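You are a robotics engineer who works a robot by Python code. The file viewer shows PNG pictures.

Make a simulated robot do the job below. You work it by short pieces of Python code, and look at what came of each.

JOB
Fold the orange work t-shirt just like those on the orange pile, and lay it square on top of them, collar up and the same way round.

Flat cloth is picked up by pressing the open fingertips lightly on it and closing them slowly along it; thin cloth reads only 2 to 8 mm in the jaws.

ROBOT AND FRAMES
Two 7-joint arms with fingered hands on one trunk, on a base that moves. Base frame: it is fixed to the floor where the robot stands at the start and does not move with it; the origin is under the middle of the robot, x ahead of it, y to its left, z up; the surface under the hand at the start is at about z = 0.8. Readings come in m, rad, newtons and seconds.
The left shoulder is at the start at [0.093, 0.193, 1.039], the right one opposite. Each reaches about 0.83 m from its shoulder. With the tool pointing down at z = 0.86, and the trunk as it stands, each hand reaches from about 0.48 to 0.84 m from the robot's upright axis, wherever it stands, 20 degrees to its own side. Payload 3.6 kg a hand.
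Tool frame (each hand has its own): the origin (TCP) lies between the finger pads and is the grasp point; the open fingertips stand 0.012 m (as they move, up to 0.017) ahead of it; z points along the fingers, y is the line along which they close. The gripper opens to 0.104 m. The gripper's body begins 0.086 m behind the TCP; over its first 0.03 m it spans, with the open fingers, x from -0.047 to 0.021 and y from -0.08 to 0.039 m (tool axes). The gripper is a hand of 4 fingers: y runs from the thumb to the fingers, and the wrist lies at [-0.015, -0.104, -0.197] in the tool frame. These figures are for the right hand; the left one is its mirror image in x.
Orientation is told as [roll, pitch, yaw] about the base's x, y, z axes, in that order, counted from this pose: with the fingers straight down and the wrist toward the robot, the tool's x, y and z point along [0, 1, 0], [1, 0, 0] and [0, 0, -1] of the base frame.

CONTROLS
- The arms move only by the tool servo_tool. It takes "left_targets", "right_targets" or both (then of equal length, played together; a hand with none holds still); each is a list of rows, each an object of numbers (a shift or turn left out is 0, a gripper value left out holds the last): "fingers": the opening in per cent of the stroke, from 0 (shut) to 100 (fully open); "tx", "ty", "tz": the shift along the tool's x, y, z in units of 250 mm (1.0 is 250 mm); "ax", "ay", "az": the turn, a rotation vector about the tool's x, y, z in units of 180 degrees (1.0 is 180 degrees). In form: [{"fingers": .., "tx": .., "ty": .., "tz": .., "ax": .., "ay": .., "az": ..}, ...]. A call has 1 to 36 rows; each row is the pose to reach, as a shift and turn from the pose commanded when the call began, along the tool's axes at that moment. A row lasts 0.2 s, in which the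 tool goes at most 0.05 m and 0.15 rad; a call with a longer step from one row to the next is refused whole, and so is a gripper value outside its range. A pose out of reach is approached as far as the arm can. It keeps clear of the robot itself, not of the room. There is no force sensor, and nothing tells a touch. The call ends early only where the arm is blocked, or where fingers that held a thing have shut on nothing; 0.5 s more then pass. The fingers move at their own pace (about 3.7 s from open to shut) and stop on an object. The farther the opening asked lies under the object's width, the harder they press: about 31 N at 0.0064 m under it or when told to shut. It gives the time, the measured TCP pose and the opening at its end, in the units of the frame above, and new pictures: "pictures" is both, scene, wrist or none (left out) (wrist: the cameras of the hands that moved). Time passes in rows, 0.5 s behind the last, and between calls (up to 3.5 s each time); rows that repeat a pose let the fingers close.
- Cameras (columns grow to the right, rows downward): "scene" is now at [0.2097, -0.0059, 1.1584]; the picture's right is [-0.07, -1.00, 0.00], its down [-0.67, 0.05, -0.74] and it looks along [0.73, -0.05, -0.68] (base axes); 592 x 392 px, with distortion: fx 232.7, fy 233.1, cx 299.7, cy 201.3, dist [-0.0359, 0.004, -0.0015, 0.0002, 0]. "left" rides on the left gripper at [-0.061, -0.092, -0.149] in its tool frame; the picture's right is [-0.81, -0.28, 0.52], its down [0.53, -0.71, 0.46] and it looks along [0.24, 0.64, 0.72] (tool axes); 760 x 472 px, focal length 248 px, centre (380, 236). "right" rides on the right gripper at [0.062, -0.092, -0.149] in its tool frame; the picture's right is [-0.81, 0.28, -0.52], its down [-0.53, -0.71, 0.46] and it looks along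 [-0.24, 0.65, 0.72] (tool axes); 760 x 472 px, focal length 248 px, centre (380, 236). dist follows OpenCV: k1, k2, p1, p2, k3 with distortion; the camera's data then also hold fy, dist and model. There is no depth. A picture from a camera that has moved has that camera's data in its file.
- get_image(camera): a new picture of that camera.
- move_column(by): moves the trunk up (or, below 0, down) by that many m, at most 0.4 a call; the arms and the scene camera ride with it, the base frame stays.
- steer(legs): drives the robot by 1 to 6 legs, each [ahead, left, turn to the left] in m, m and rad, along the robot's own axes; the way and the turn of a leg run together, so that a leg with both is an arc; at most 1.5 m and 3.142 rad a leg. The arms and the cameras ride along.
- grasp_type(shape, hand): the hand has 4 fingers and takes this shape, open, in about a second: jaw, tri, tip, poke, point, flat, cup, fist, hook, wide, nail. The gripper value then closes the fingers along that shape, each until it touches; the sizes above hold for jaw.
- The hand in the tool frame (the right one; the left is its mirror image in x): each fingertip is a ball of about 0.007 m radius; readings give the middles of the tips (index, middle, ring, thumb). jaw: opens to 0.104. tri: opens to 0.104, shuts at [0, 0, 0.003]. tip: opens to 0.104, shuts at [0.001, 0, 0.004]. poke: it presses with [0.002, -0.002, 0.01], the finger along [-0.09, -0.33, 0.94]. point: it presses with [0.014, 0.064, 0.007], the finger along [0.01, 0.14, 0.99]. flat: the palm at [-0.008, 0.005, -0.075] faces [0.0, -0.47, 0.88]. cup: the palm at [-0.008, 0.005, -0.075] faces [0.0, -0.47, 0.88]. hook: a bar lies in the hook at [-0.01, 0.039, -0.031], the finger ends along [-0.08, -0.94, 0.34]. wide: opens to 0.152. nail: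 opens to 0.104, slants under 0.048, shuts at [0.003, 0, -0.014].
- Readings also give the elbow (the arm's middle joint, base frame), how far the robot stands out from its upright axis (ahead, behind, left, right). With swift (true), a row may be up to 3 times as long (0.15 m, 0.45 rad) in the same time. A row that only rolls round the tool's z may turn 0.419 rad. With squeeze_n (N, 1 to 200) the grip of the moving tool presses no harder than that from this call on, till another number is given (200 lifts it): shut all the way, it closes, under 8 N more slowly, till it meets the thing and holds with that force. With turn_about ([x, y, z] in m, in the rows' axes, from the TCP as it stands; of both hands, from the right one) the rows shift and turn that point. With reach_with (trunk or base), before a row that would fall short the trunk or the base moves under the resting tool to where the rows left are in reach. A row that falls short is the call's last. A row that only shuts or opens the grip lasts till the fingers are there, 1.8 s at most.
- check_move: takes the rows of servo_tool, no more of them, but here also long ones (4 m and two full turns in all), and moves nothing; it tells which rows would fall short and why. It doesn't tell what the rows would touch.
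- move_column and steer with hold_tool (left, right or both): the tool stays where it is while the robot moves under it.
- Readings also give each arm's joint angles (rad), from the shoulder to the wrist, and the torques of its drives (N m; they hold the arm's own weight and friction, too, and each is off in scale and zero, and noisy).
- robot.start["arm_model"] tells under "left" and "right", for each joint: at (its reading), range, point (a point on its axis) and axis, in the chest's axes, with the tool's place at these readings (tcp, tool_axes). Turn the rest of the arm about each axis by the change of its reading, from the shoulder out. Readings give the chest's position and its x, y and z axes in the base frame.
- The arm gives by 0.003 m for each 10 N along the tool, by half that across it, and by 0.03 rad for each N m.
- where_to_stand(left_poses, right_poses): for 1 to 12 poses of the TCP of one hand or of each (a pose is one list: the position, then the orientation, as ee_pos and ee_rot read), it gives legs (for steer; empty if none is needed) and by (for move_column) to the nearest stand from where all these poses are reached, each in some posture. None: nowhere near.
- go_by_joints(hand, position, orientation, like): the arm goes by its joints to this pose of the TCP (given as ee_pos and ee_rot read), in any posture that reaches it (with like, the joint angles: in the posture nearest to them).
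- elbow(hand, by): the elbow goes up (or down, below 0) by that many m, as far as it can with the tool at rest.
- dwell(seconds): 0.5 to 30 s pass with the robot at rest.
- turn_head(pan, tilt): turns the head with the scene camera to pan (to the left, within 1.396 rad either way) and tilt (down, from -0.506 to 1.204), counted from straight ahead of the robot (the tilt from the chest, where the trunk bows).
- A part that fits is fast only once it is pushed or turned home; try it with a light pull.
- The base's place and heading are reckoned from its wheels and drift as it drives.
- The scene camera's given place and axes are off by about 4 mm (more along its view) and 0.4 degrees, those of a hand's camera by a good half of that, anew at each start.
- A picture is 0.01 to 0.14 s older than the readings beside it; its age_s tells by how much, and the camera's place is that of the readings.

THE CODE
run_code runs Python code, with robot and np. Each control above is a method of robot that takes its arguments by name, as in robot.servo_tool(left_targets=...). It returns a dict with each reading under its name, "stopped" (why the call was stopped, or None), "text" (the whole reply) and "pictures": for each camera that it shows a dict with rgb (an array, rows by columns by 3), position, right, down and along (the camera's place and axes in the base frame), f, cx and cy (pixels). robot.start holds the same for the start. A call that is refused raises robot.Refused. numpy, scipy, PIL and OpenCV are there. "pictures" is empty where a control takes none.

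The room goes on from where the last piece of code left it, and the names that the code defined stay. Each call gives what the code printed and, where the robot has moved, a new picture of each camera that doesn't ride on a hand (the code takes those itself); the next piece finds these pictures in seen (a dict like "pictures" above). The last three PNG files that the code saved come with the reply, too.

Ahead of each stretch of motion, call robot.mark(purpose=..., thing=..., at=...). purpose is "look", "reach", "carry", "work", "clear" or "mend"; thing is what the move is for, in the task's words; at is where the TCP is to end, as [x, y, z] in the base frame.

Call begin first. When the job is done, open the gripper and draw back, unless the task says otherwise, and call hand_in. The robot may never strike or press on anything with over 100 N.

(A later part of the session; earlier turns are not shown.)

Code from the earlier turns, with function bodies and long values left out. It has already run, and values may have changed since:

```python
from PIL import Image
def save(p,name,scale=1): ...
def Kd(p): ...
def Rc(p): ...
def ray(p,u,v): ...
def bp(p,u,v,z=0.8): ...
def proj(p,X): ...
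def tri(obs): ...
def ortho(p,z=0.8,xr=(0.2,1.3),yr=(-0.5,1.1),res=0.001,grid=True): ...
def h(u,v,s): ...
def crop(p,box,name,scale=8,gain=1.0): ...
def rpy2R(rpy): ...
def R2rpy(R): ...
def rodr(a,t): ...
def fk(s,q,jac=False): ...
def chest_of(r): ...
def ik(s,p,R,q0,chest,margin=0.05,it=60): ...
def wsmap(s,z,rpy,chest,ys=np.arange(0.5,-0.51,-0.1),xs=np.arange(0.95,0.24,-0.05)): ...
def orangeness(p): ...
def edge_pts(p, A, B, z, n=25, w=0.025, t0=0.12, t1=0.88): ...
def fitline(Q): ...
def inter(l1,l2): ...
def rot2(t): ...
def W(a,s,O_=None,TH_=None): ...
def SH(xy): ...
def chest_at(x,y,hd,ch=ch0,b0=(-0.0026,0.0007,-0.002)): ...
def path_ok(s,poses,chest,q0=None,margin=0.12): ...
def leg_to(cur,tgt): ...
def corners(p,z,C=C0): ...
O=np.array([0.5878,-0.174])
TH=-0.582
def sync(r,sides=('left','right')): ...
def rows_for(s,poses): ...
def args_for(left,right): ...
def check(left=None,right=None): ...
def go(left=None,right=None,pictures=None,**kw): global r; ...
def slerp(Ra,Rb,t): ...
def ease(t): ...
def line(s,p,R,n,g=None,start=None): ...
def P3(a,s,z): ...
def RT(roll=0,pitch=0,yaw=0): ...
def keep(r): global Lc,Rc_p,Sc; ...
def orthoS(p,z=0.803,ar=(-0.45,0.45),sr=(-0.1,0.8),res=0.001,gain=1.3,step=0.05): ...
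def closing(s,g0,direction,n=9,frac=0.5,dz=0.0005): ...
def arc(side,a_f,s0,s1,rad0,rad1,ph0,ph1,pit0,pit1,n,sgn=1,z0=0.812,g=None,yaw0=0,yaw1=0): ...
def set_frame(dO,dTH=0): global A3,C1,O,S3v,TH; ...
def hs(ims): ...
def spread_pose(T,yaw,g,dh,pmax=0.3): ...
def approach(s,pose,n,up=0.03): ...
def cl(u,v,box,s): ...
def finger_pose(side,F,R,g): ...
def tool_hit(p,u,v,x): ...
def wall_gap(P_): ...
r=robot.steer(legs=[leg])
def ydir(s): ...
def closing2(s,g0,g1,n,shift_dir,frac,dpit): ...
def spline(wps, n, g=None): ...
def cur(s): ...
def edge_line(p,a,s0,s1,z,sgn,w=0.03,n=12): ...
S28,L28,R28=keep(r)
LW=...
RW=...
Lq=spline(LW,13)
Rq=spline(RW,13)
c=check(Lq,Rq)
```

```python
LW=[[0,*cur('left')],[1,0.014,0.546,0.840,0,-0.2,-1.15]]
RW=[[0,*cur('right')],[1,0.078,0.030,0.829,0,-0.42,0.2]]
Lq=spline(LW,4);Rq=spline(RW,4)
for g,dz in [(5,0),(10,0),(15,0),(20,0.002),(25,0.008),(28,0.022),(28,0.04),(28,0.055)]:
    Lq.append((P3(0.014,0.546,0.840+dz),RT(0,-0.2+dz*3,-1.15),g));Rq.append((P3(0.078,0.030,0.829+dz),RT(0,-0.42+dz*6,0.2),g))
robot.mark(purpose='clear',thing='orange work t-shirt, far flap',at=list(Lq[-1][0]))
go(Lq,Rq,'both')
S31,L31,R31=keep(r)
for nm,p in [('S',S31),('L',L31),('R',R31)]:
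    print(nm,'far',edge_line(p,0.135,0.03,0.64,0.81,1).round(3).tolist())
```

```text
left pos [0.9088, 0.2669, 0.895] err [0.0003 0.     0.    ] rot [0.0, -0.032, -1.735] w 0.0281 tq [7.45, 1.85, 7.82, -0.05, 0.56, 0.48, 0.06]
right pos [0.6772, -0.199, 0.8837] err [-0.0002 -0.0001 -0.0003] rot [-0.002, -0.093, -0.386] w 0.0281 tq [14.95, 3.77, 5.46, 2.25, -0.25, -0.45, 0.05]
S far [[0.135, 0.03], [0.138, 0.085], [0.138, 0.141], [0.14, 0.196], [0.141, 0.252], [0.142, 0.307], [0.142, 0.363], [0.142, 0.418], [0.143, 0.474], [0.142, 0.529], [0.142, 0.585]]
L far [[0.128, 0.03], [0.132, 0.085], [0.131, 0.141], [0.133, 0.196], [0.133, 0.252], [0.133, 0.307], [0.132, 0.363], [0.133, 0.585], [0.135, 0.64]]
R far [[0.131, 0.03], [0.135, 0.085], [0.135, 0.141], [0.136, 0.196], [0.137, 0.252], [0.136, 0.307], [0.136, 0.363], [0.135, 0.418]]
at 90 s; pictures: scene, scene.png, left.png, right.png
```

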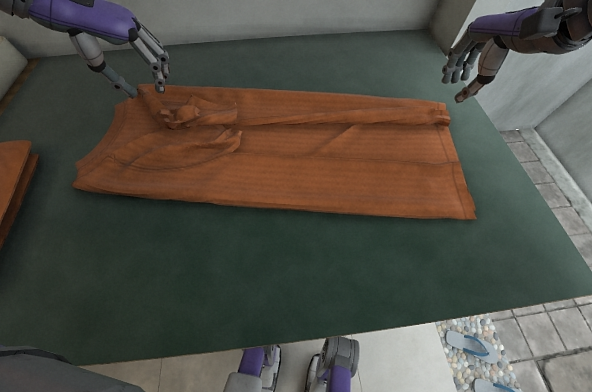

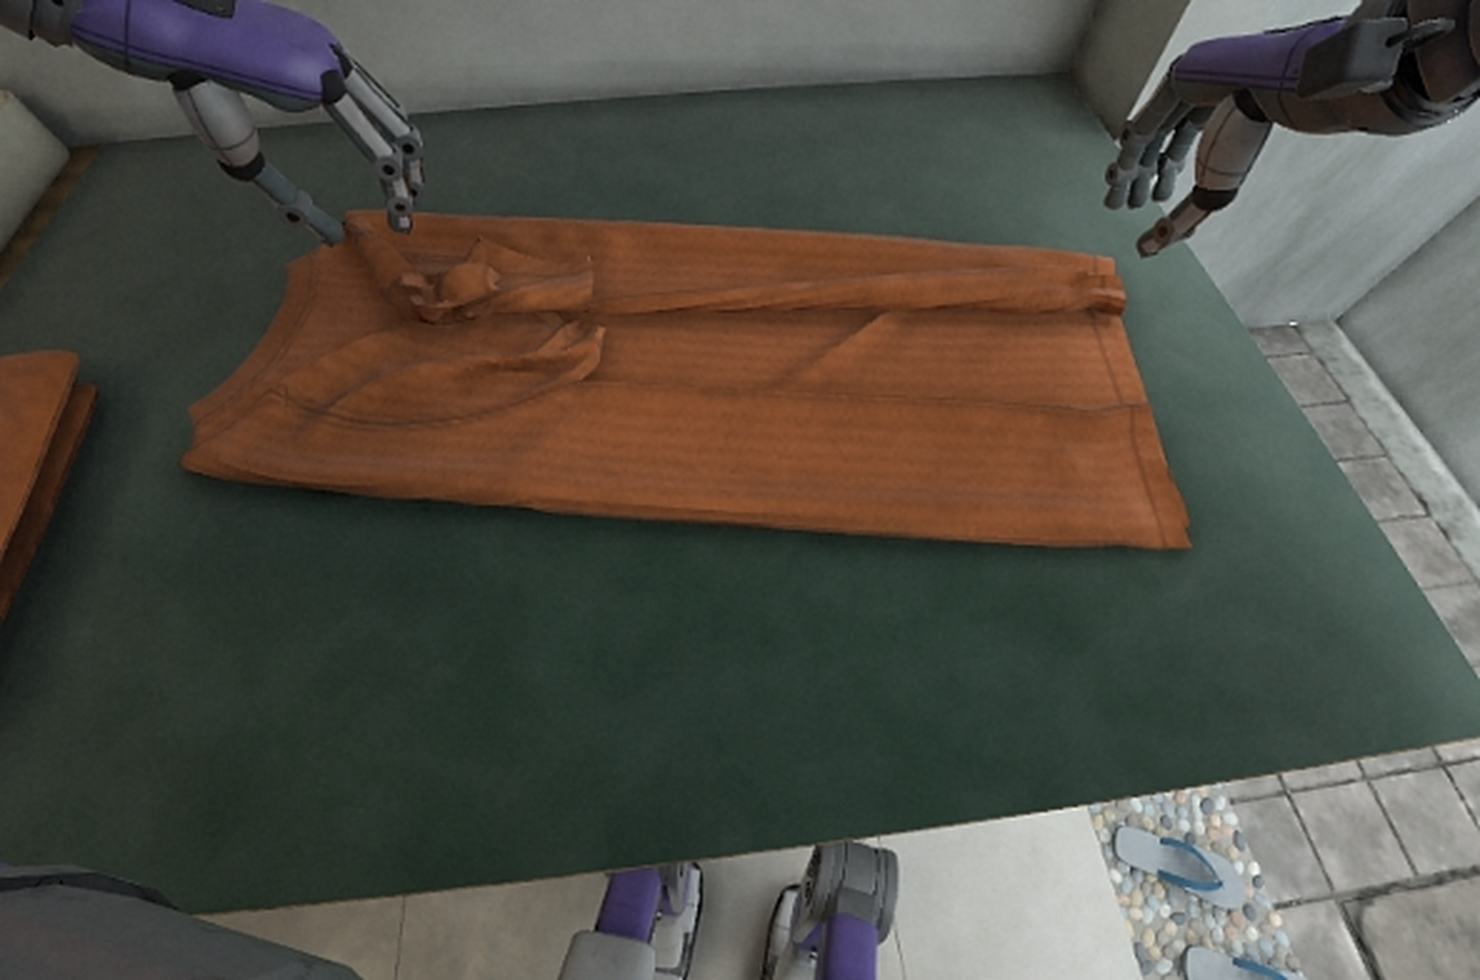

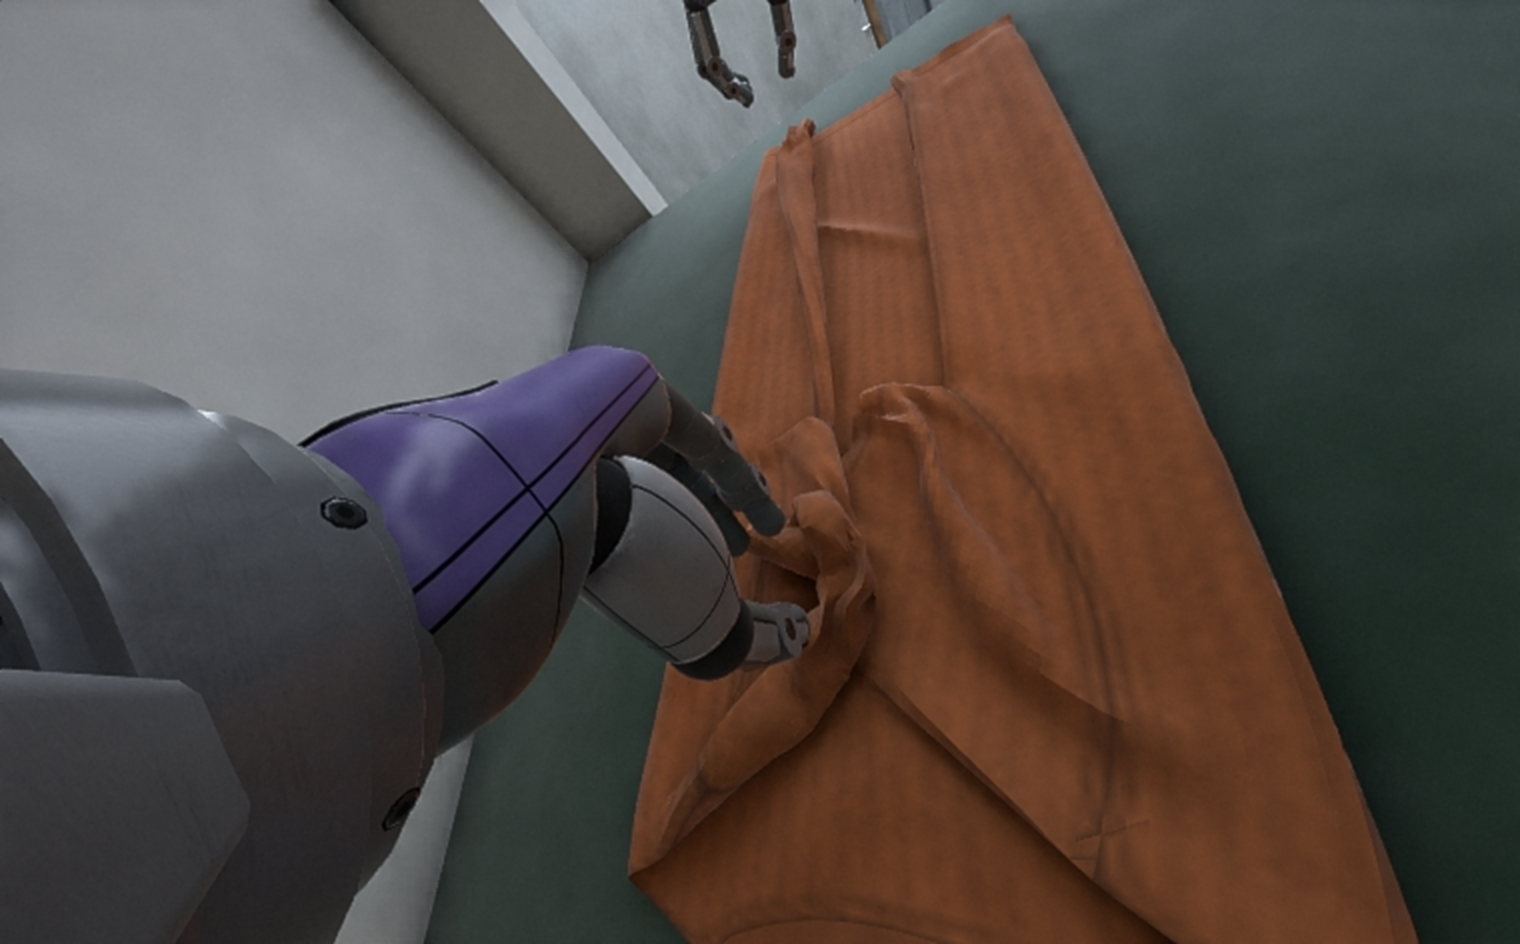

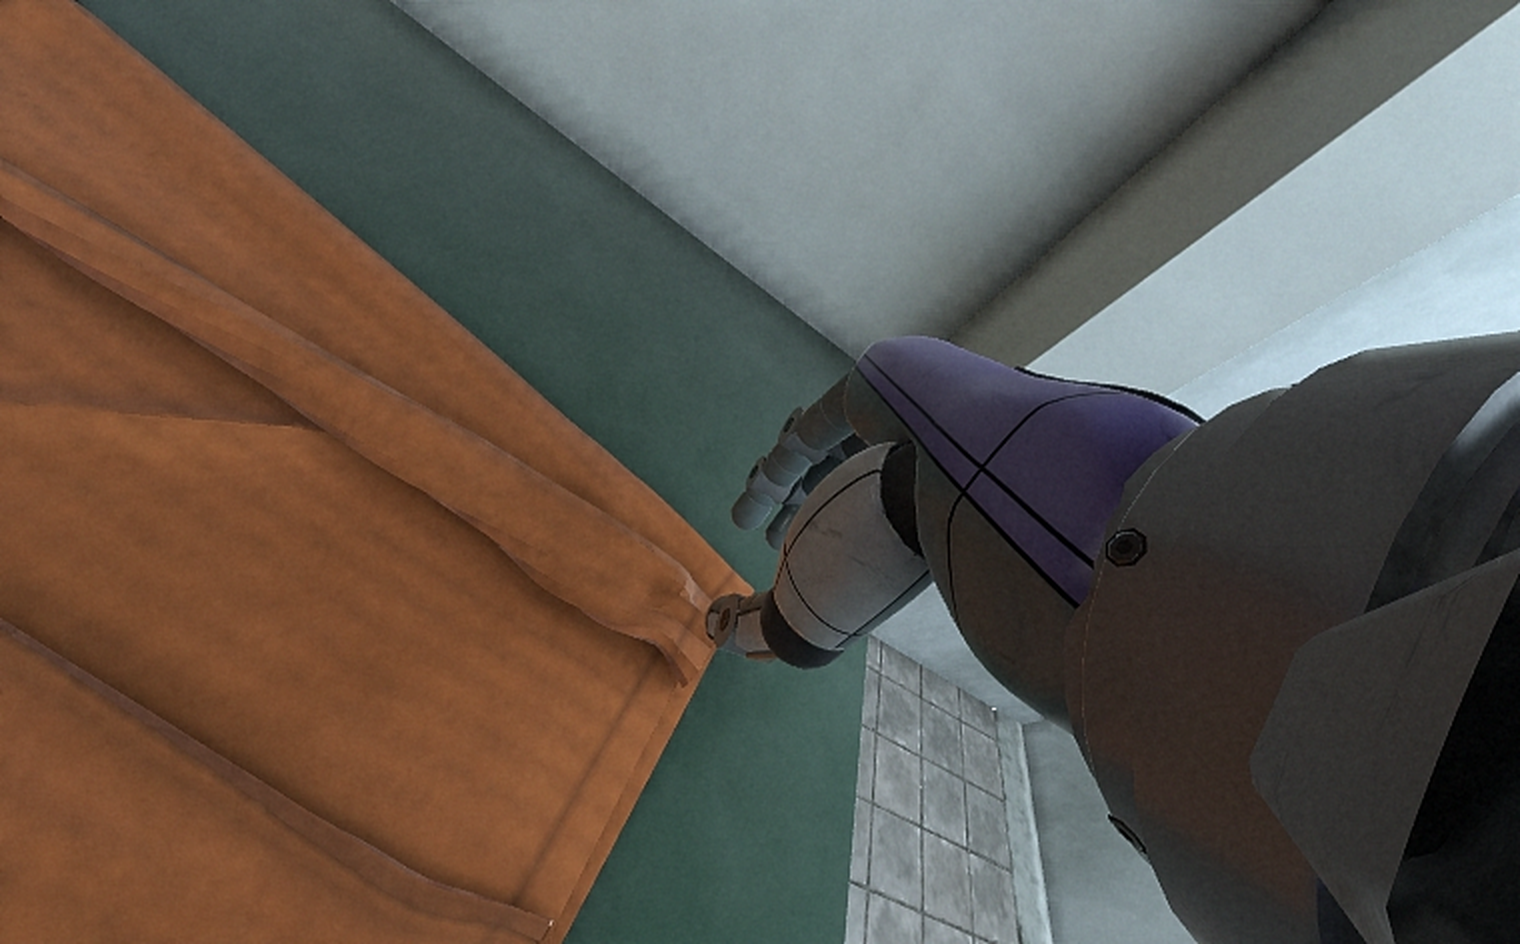

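```python
Image.fromarray(np.vstack([orthoS(S31,z=0.82,ar=(-0.1,0.2),sr=(-0.05,0.75),res=0.0005,step=0.025,gain=1.5),hs([orthoS(L31,z=0.82,ar=(-0.1,0.2),sr=(0.35,0.75),res=0.0005,step=0.025,gain=1.6),orthoS(R31,z=0.82,ar=(-0.1,0.2),sr=(-0.05,0.35),res=0.0005,step=0.025,gain=1.4)])])).save('o_s.png')
crop(S31,(125,75,265,150),'c1.png',10,1.6);crop(L31,(300,180,500,450),'c2.png',4.5,1.8)
for nm,a,b in [('low corner',(591,259),(775,440)),('armpit',(592,312),(833,420)),('bump',(490,268),(797,497)),('tip',(479,238),(742,520)),('front',(430,322),(875,598))]:
    X,res=tri([(S31,*h(*a,2.5)),(L31,*h(*b,2))]);print(nm,SH(X),X[2],res)
```

```text
low corner [0.0697 0.4253] 0.8217491670011579 [0.0057 0.0057]
armpit [0.0292 0.4172] 0.8117348116384068 [0.0015 0.0015]
bump [0.0345 0.4869] 0.8432310749174052 [0.0024 0.0024]
tip [0.0605 0.4999] 0.8503141272958978 [0.0004 0.0004]
front [0.0033 0.5348] 0.8176383438966469 [0.0028 0.0028]
at 90 s; pictures: o_s.png, c1.png, c2.png
```

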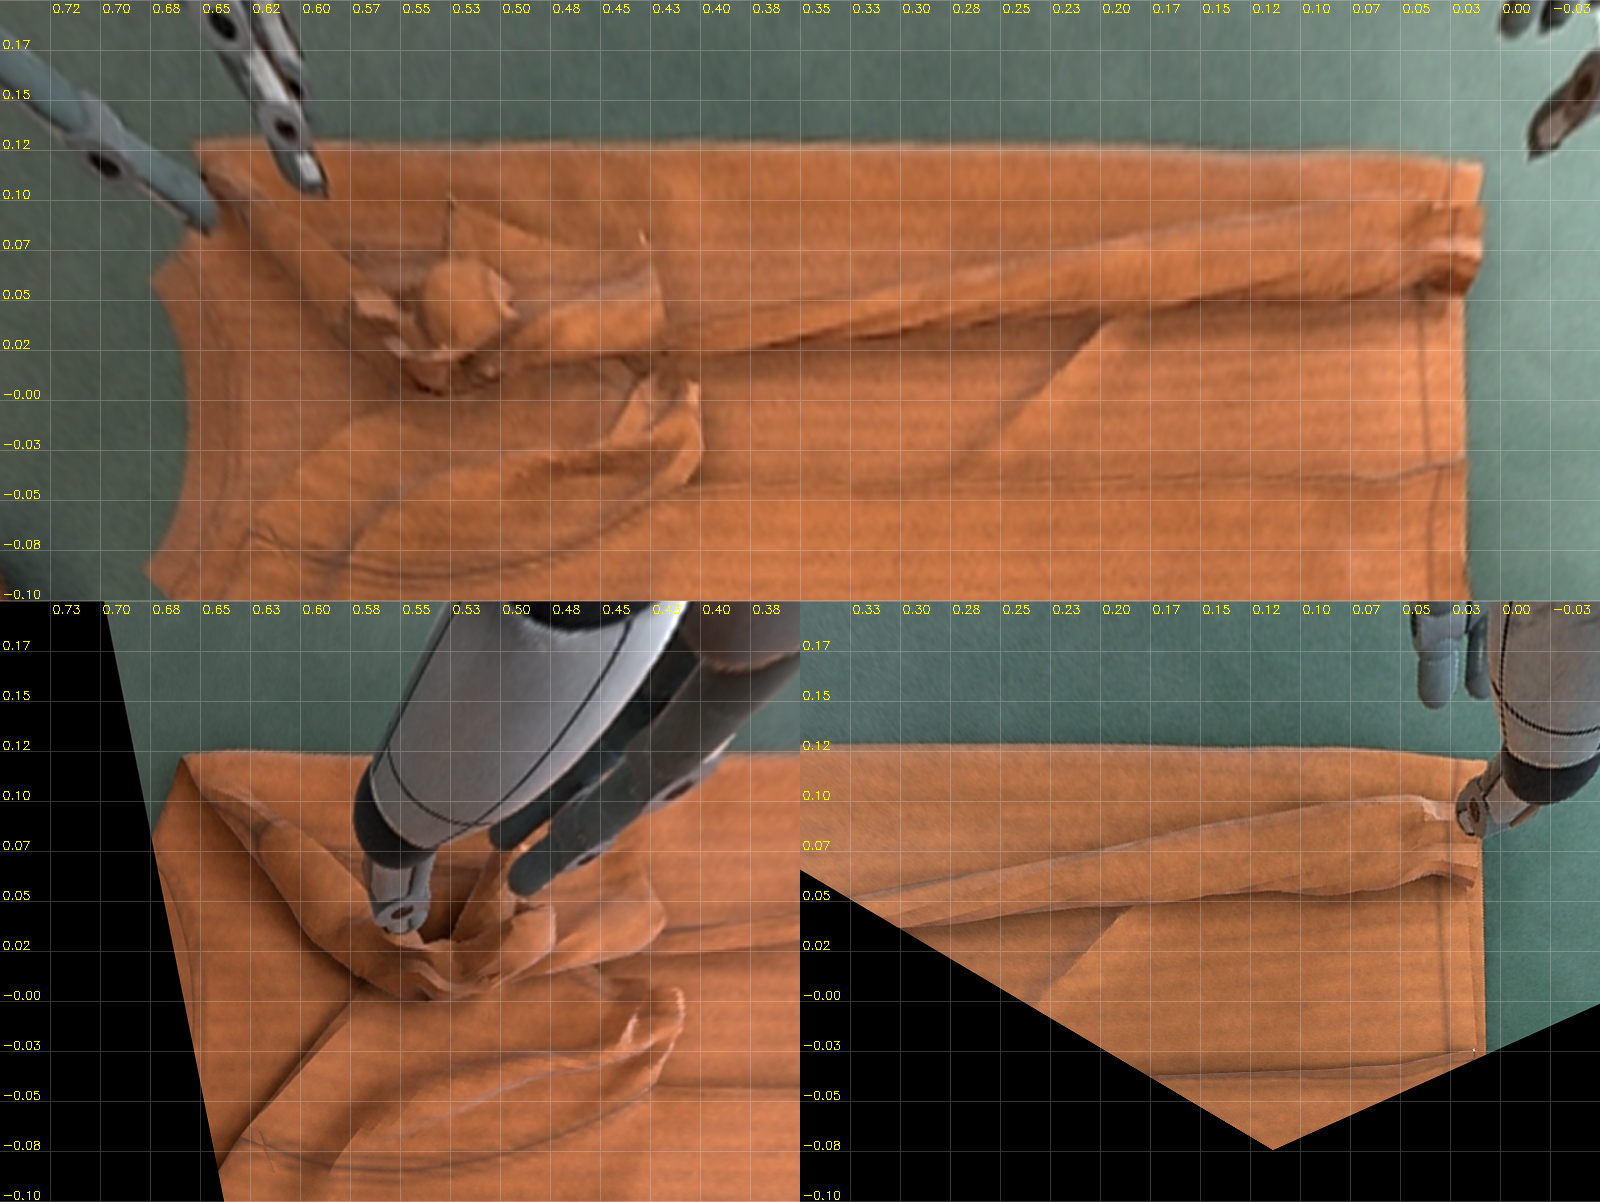

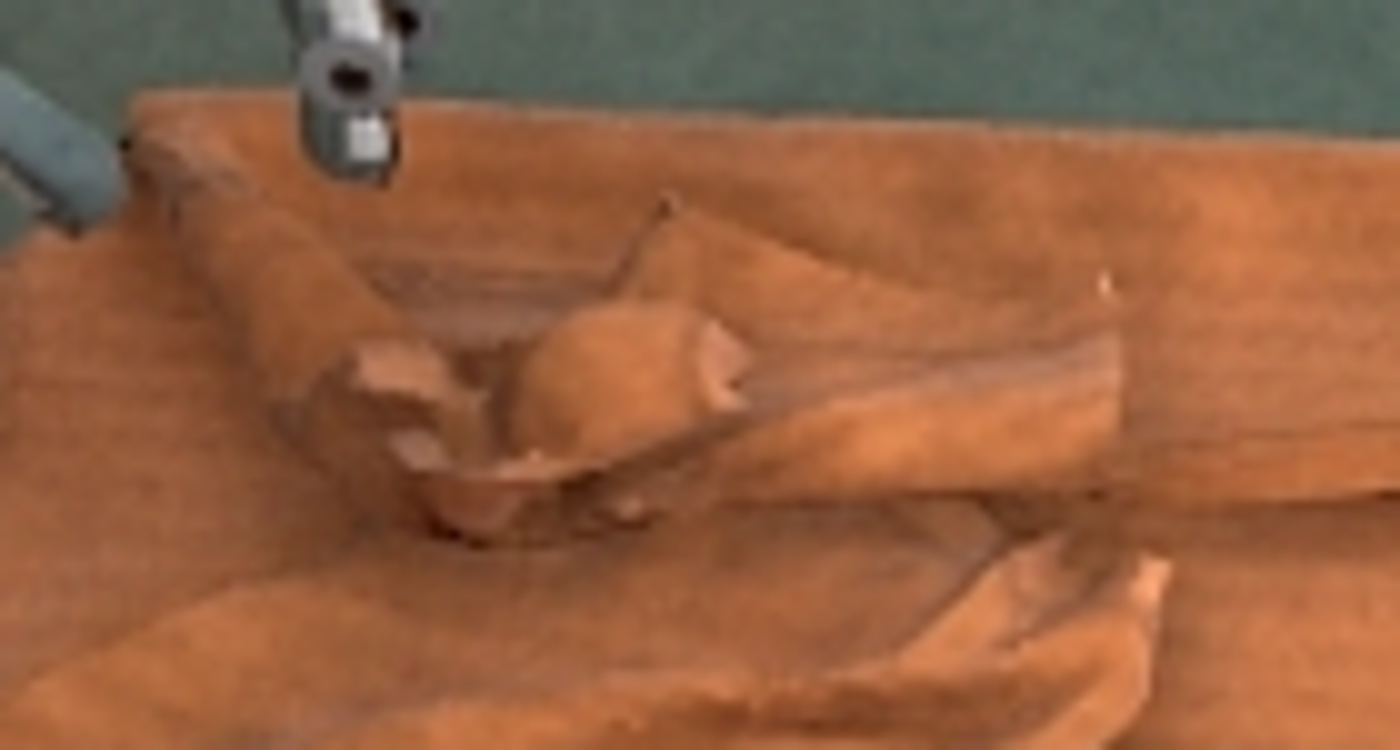

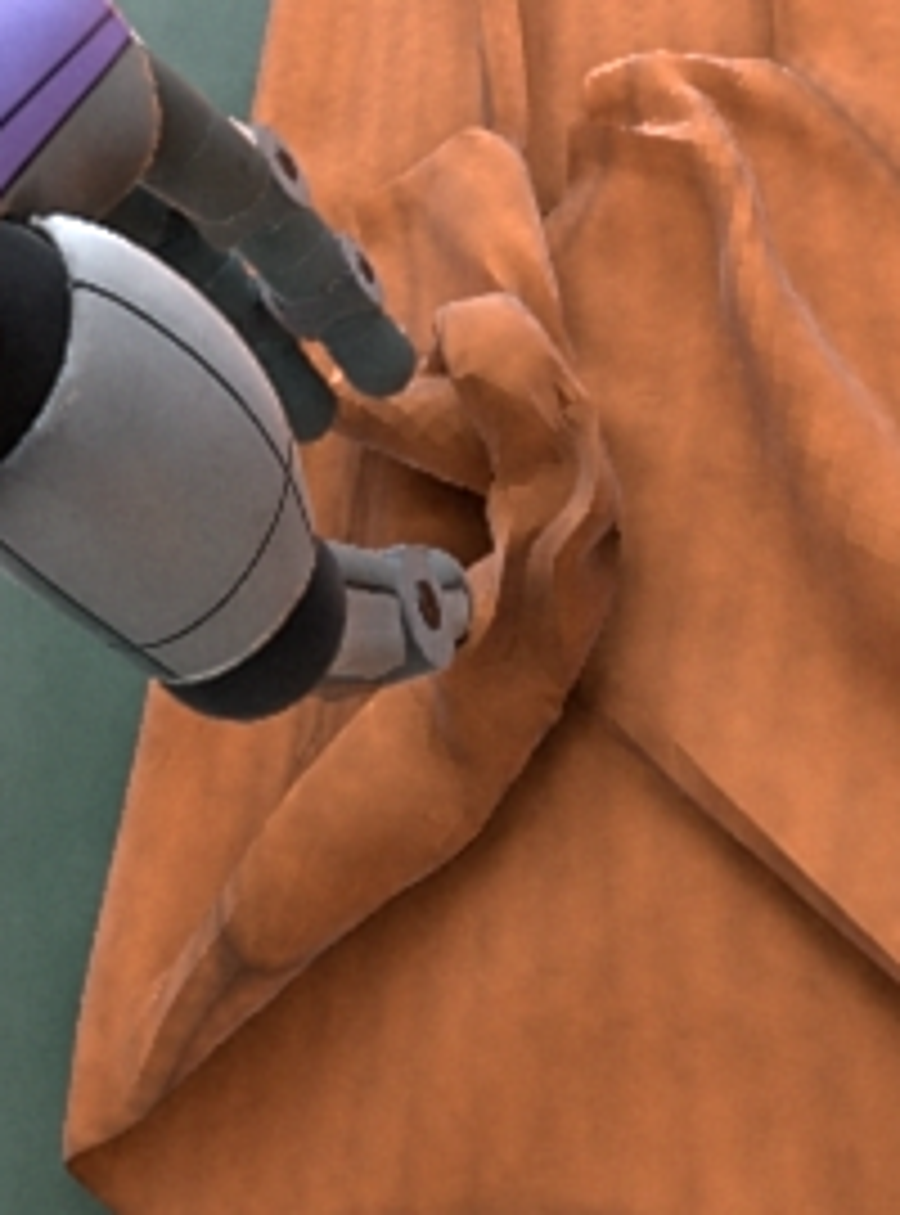

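```python
robot.mark(purpose='mend',thing='orange work t-shirt, rolled far sleeve and side edge',at=list(P3(0.068,0.505,0.845)))
Lq=line('left',P3(0.075,0.508,0.888),RT(0,0.1,-0.1),9,36);Rq=line('right',P3(0.100,0.036,0.858),RT(0,0.1,0),9,26)
c=check(Lq,Rq)
go(Lq,Rq,'both')
S32,L32,R32=keep(r)
crop(L32,(300,180,580,420),'left.png',5,1.7);crop(R32,(220,190,460,400),'right.png',5,1.4);crop(S32,(125,60,265,150),'scene.png',10,1.6)
```

```text
every row is in reach
left fingertips at the last pose, as now bent (base frame): [[0.951, 0.184, 0.882], [0.962, 0.197, 0.882], [0.973, 0.209, 0.886], [0.922, 0.216, 0.887]]
right fingertips at the last pose, as now bent (base frame): [[0.72, -0.213, 0.852], [0.711, -0.227, 0.852], [0.702, -0.242, 0.855], [0.681, -0.194, 0.857]]
left pos [0.939, 0.2013, 0.888] err [ 0.0005 -0.0002  0.    ] rot [0.002, 0.096, -0.686] w 0.037 tq [11.0, 0.2, 7.18, -0.43, -0.38, 0.34, 0.13]
right pos [0.6997, -0.2059, 0.8574] err [ 0.0006  0.0001 -0.0006] rot [0.0, 0.098, -0.588] w 0.0274 tq [16.26, 2.86, 5.41, 3.35, -0.24, -0.35, 0.06]
at 92 s; pictures: scene, left.png, right.png, scene.png
```

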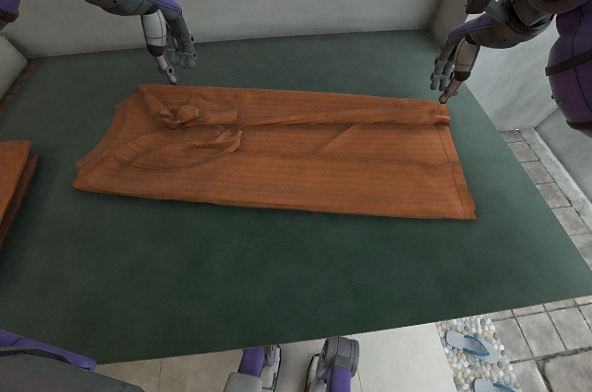

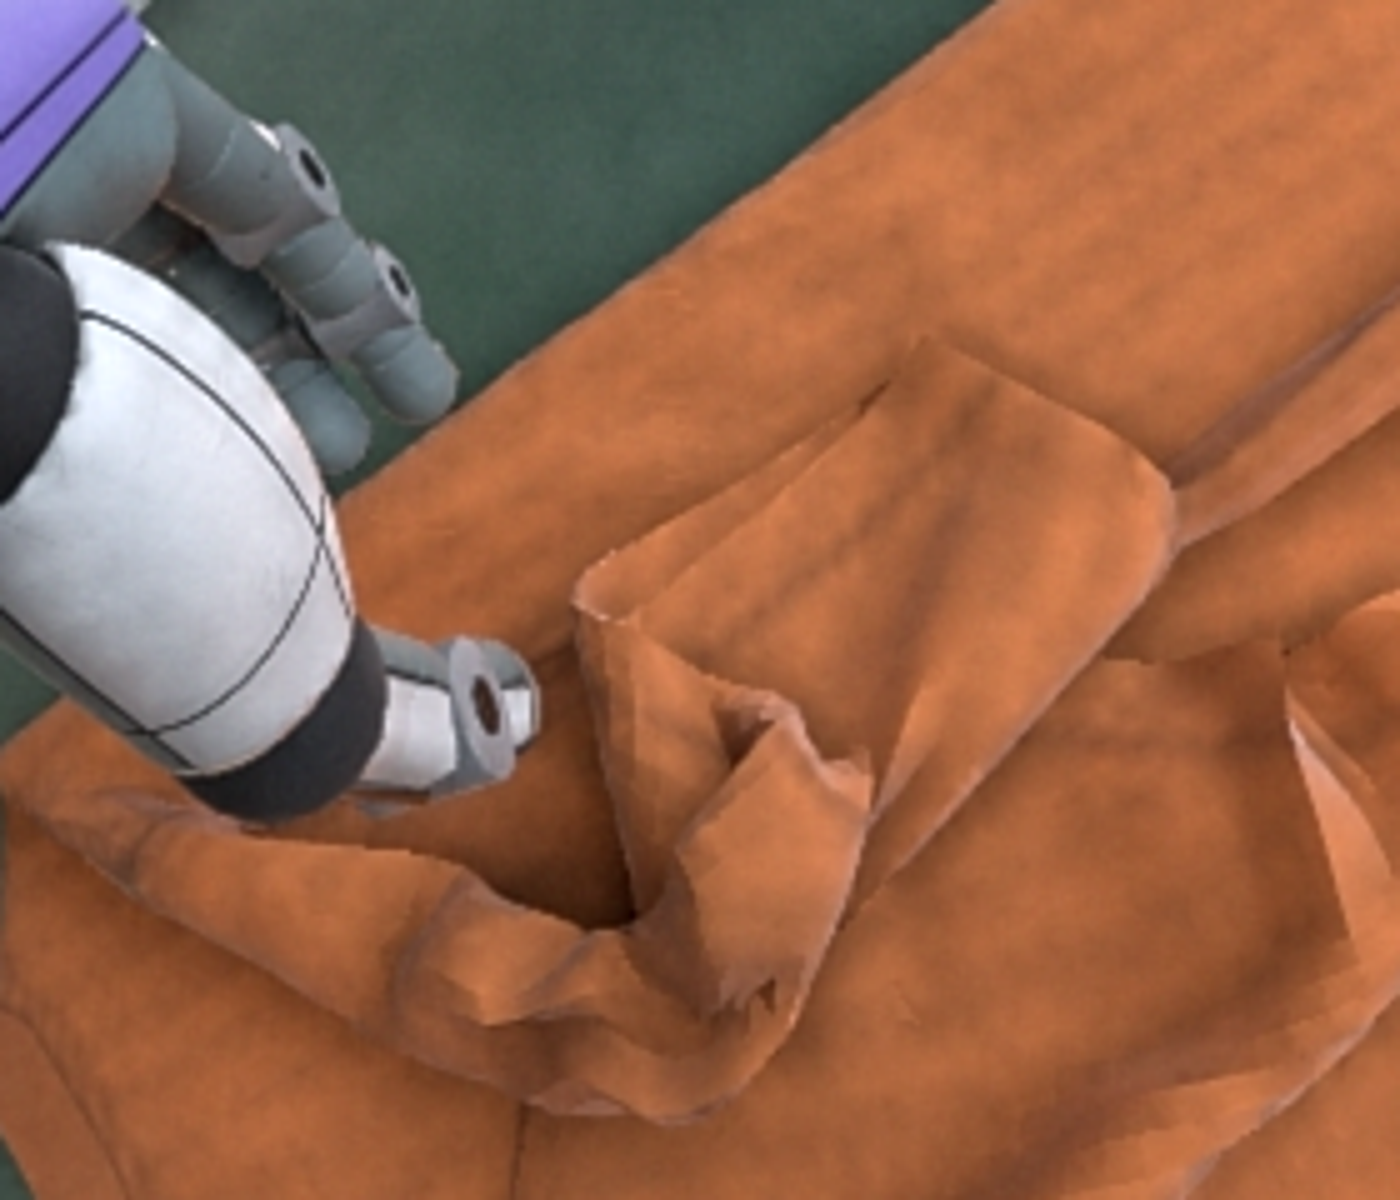

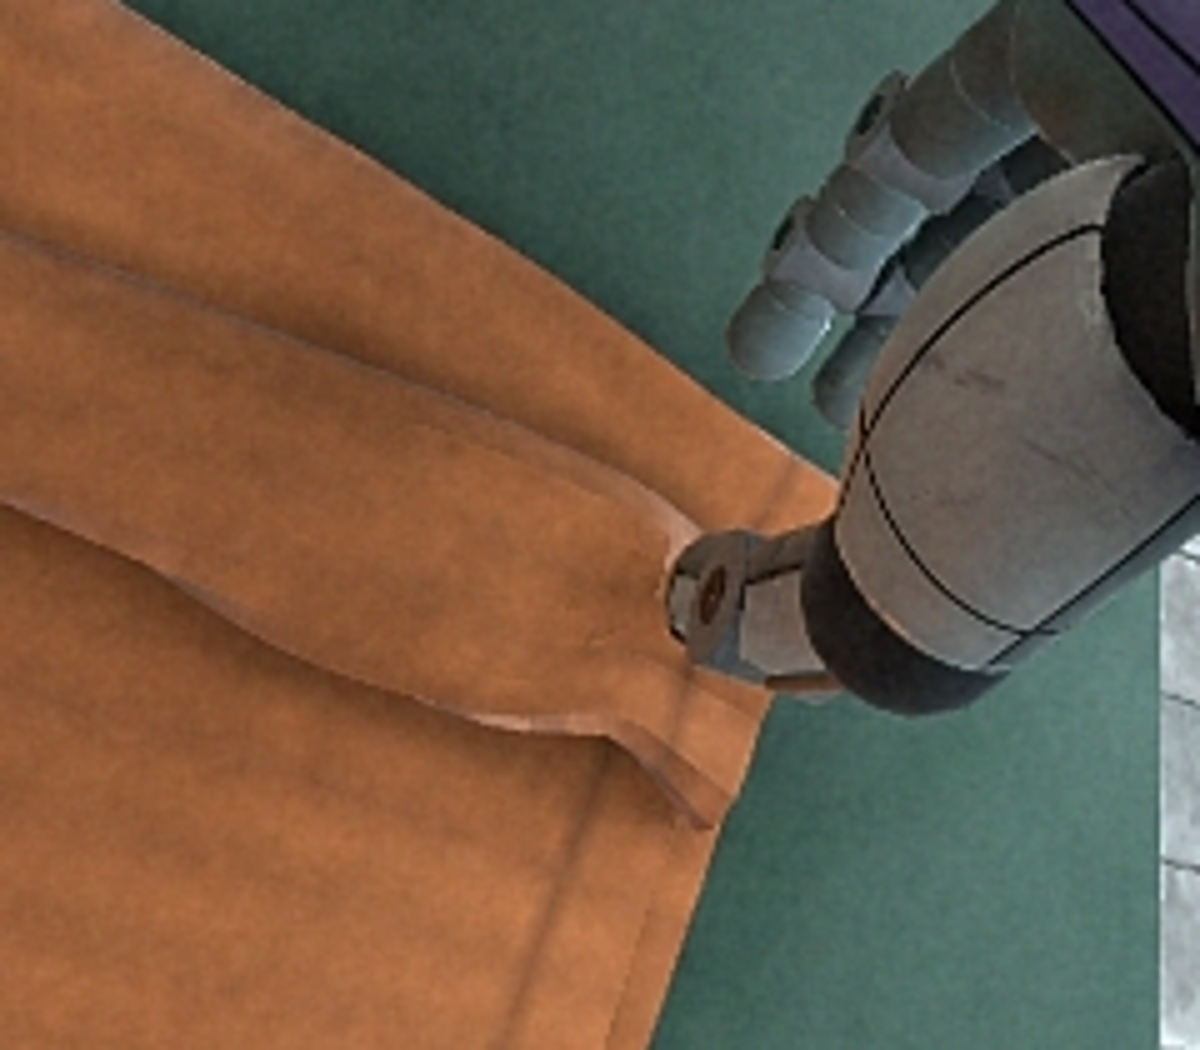

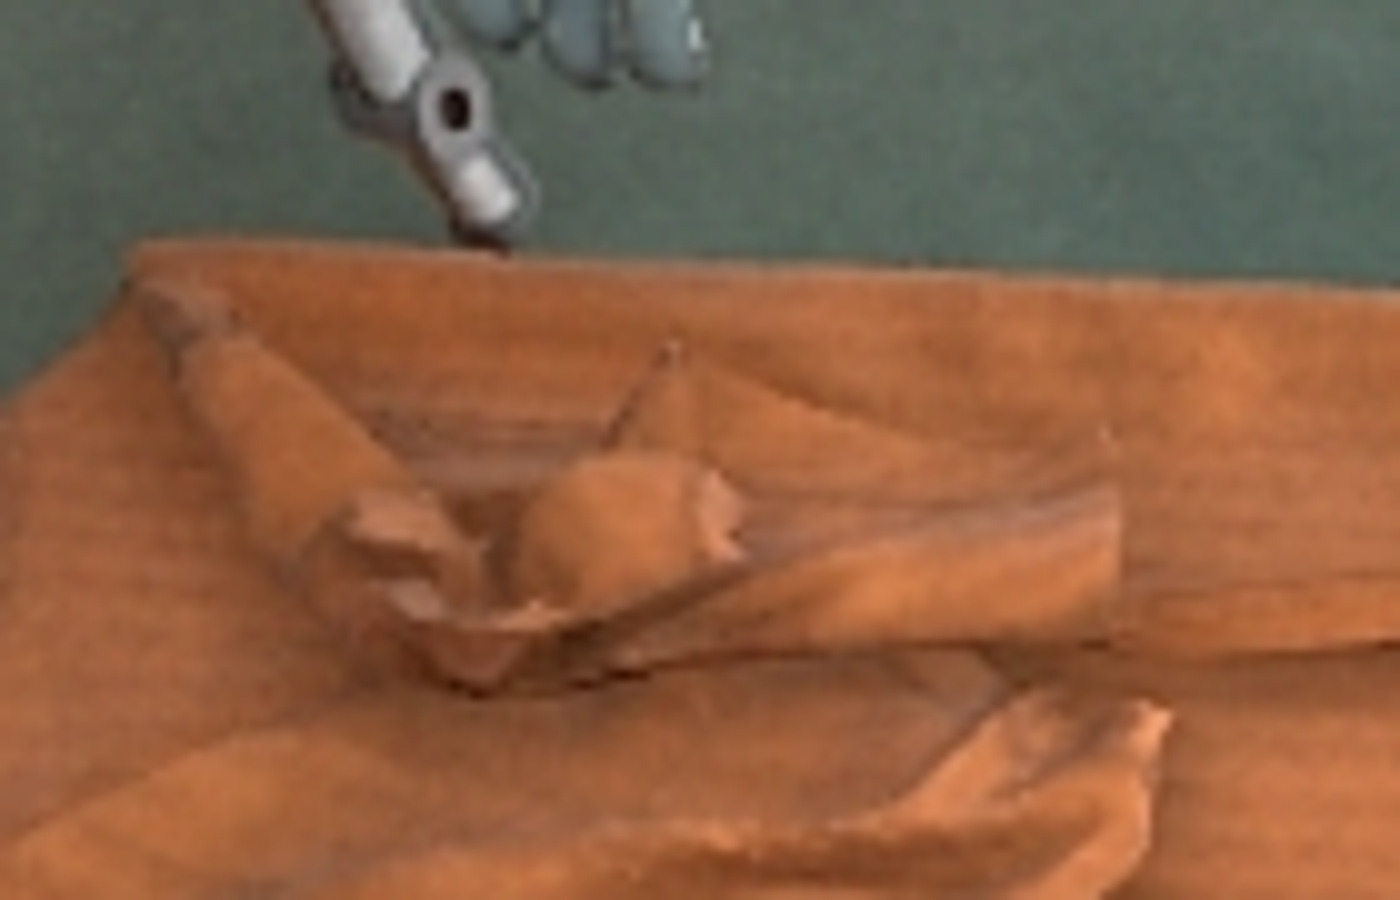

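```python
print(O,TH)
S33=robot.get_image(camera='scene')['pictures']['scene']
L33=robot.get_image(camera='left')['pictures']['left']
R33=robot.get_image(camera='right')['pictures']['right']
from PIL import Image
Image.fromarray(S33['rgb']).resize((1184,784),Image.LANCZOS).save('scene.png')
Image.fromarray(L33['rgb']).resize((1520,944),Image.LANCZOS).save('left.png')
Image.fromarray(R33['rgb']).resize((1520,944),Image.LANCZOS).save('right.png')
```

```text
[ 0.5958 -0.1809] -0.584
at 92 s; pictures: scene.png, left.png, right.png
```

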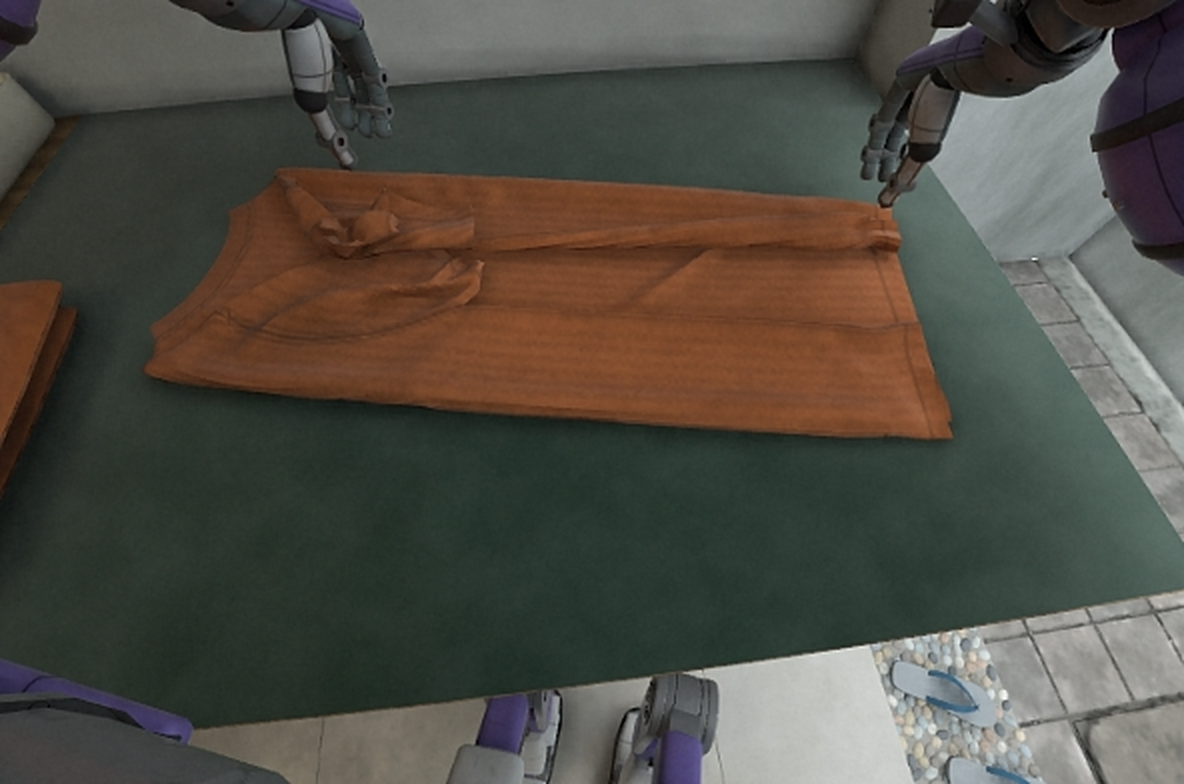

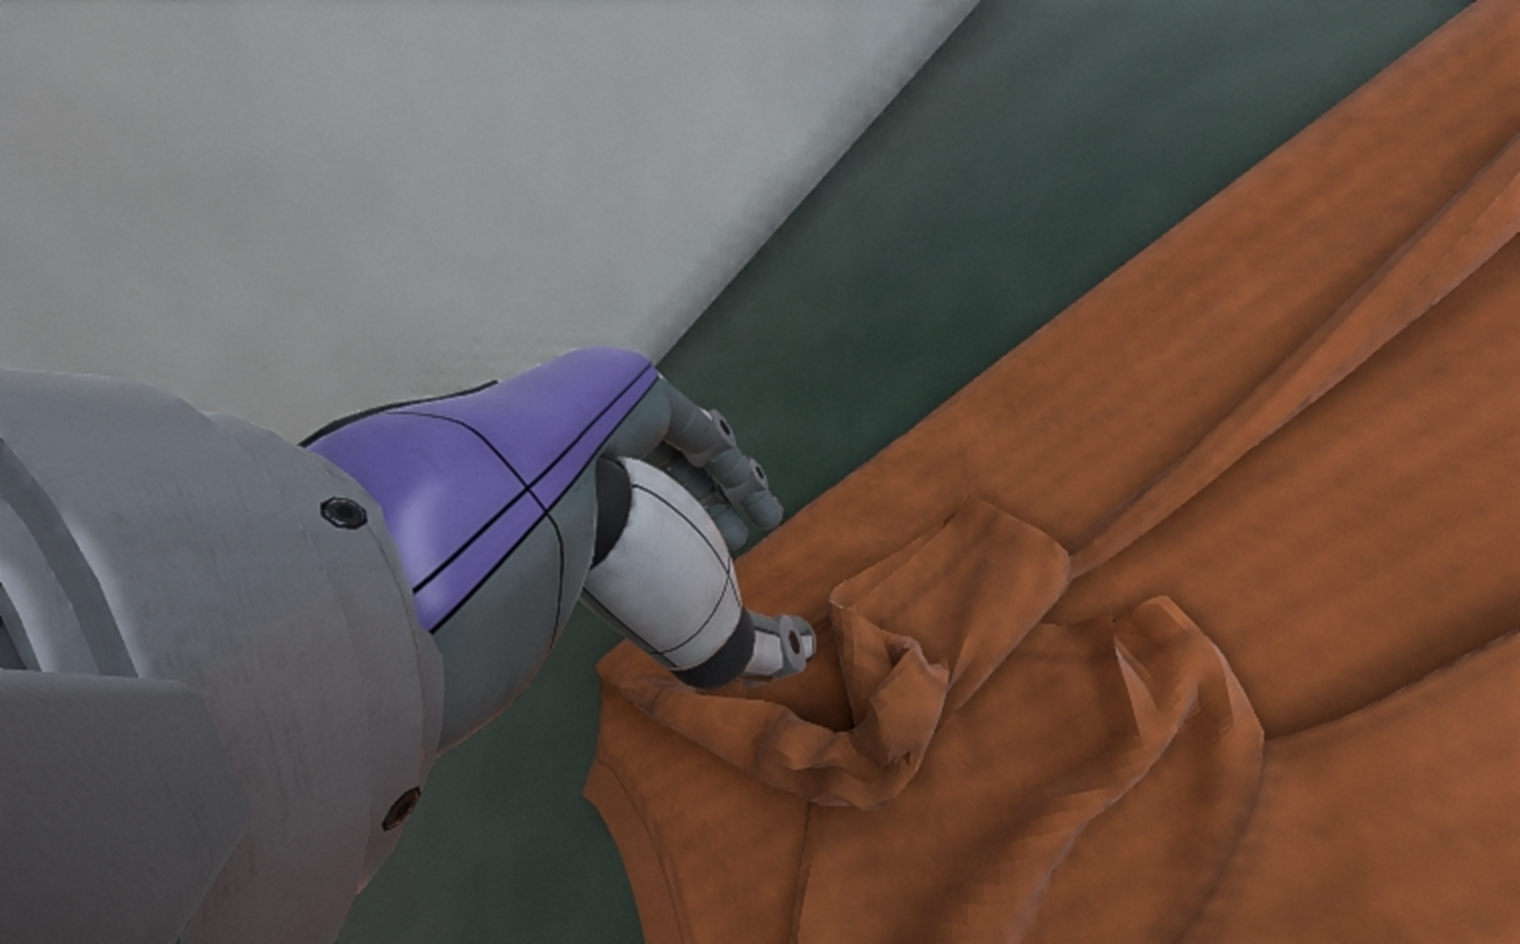

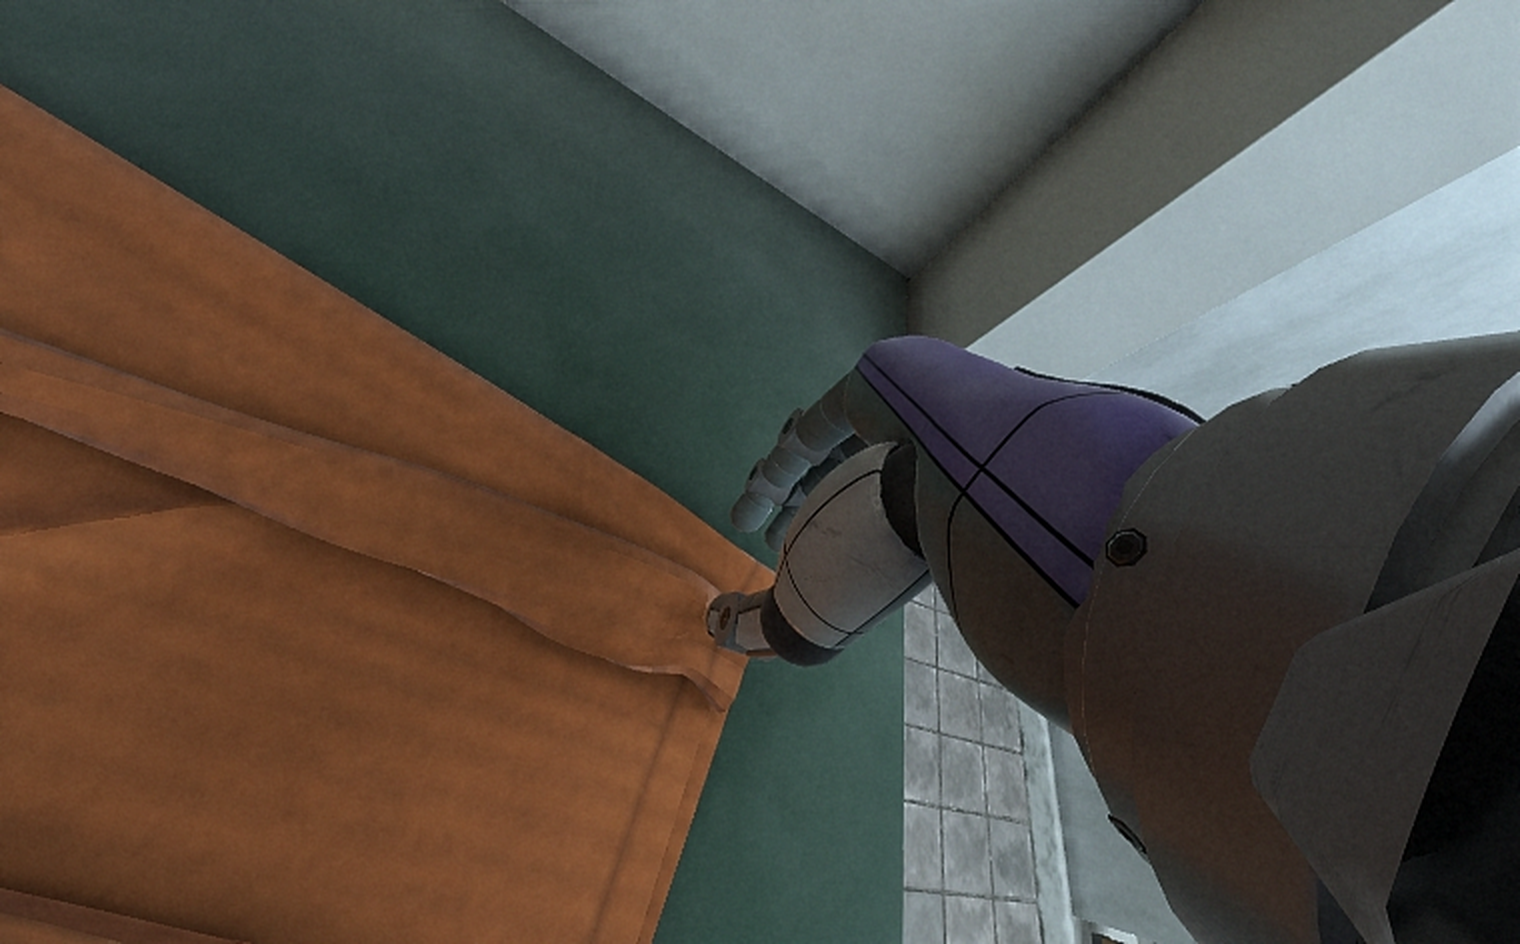

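```python
crop(L33,(300,220,660,440),'a.png',4,1.6)
crop(S33,(110,70,270,180),'b.png',8,1.5)
crop(L31,(0,0,760,472),'c.png',2,1.4)
```

```text
at 92 s; pictures: a.png, b.png, c.png
```

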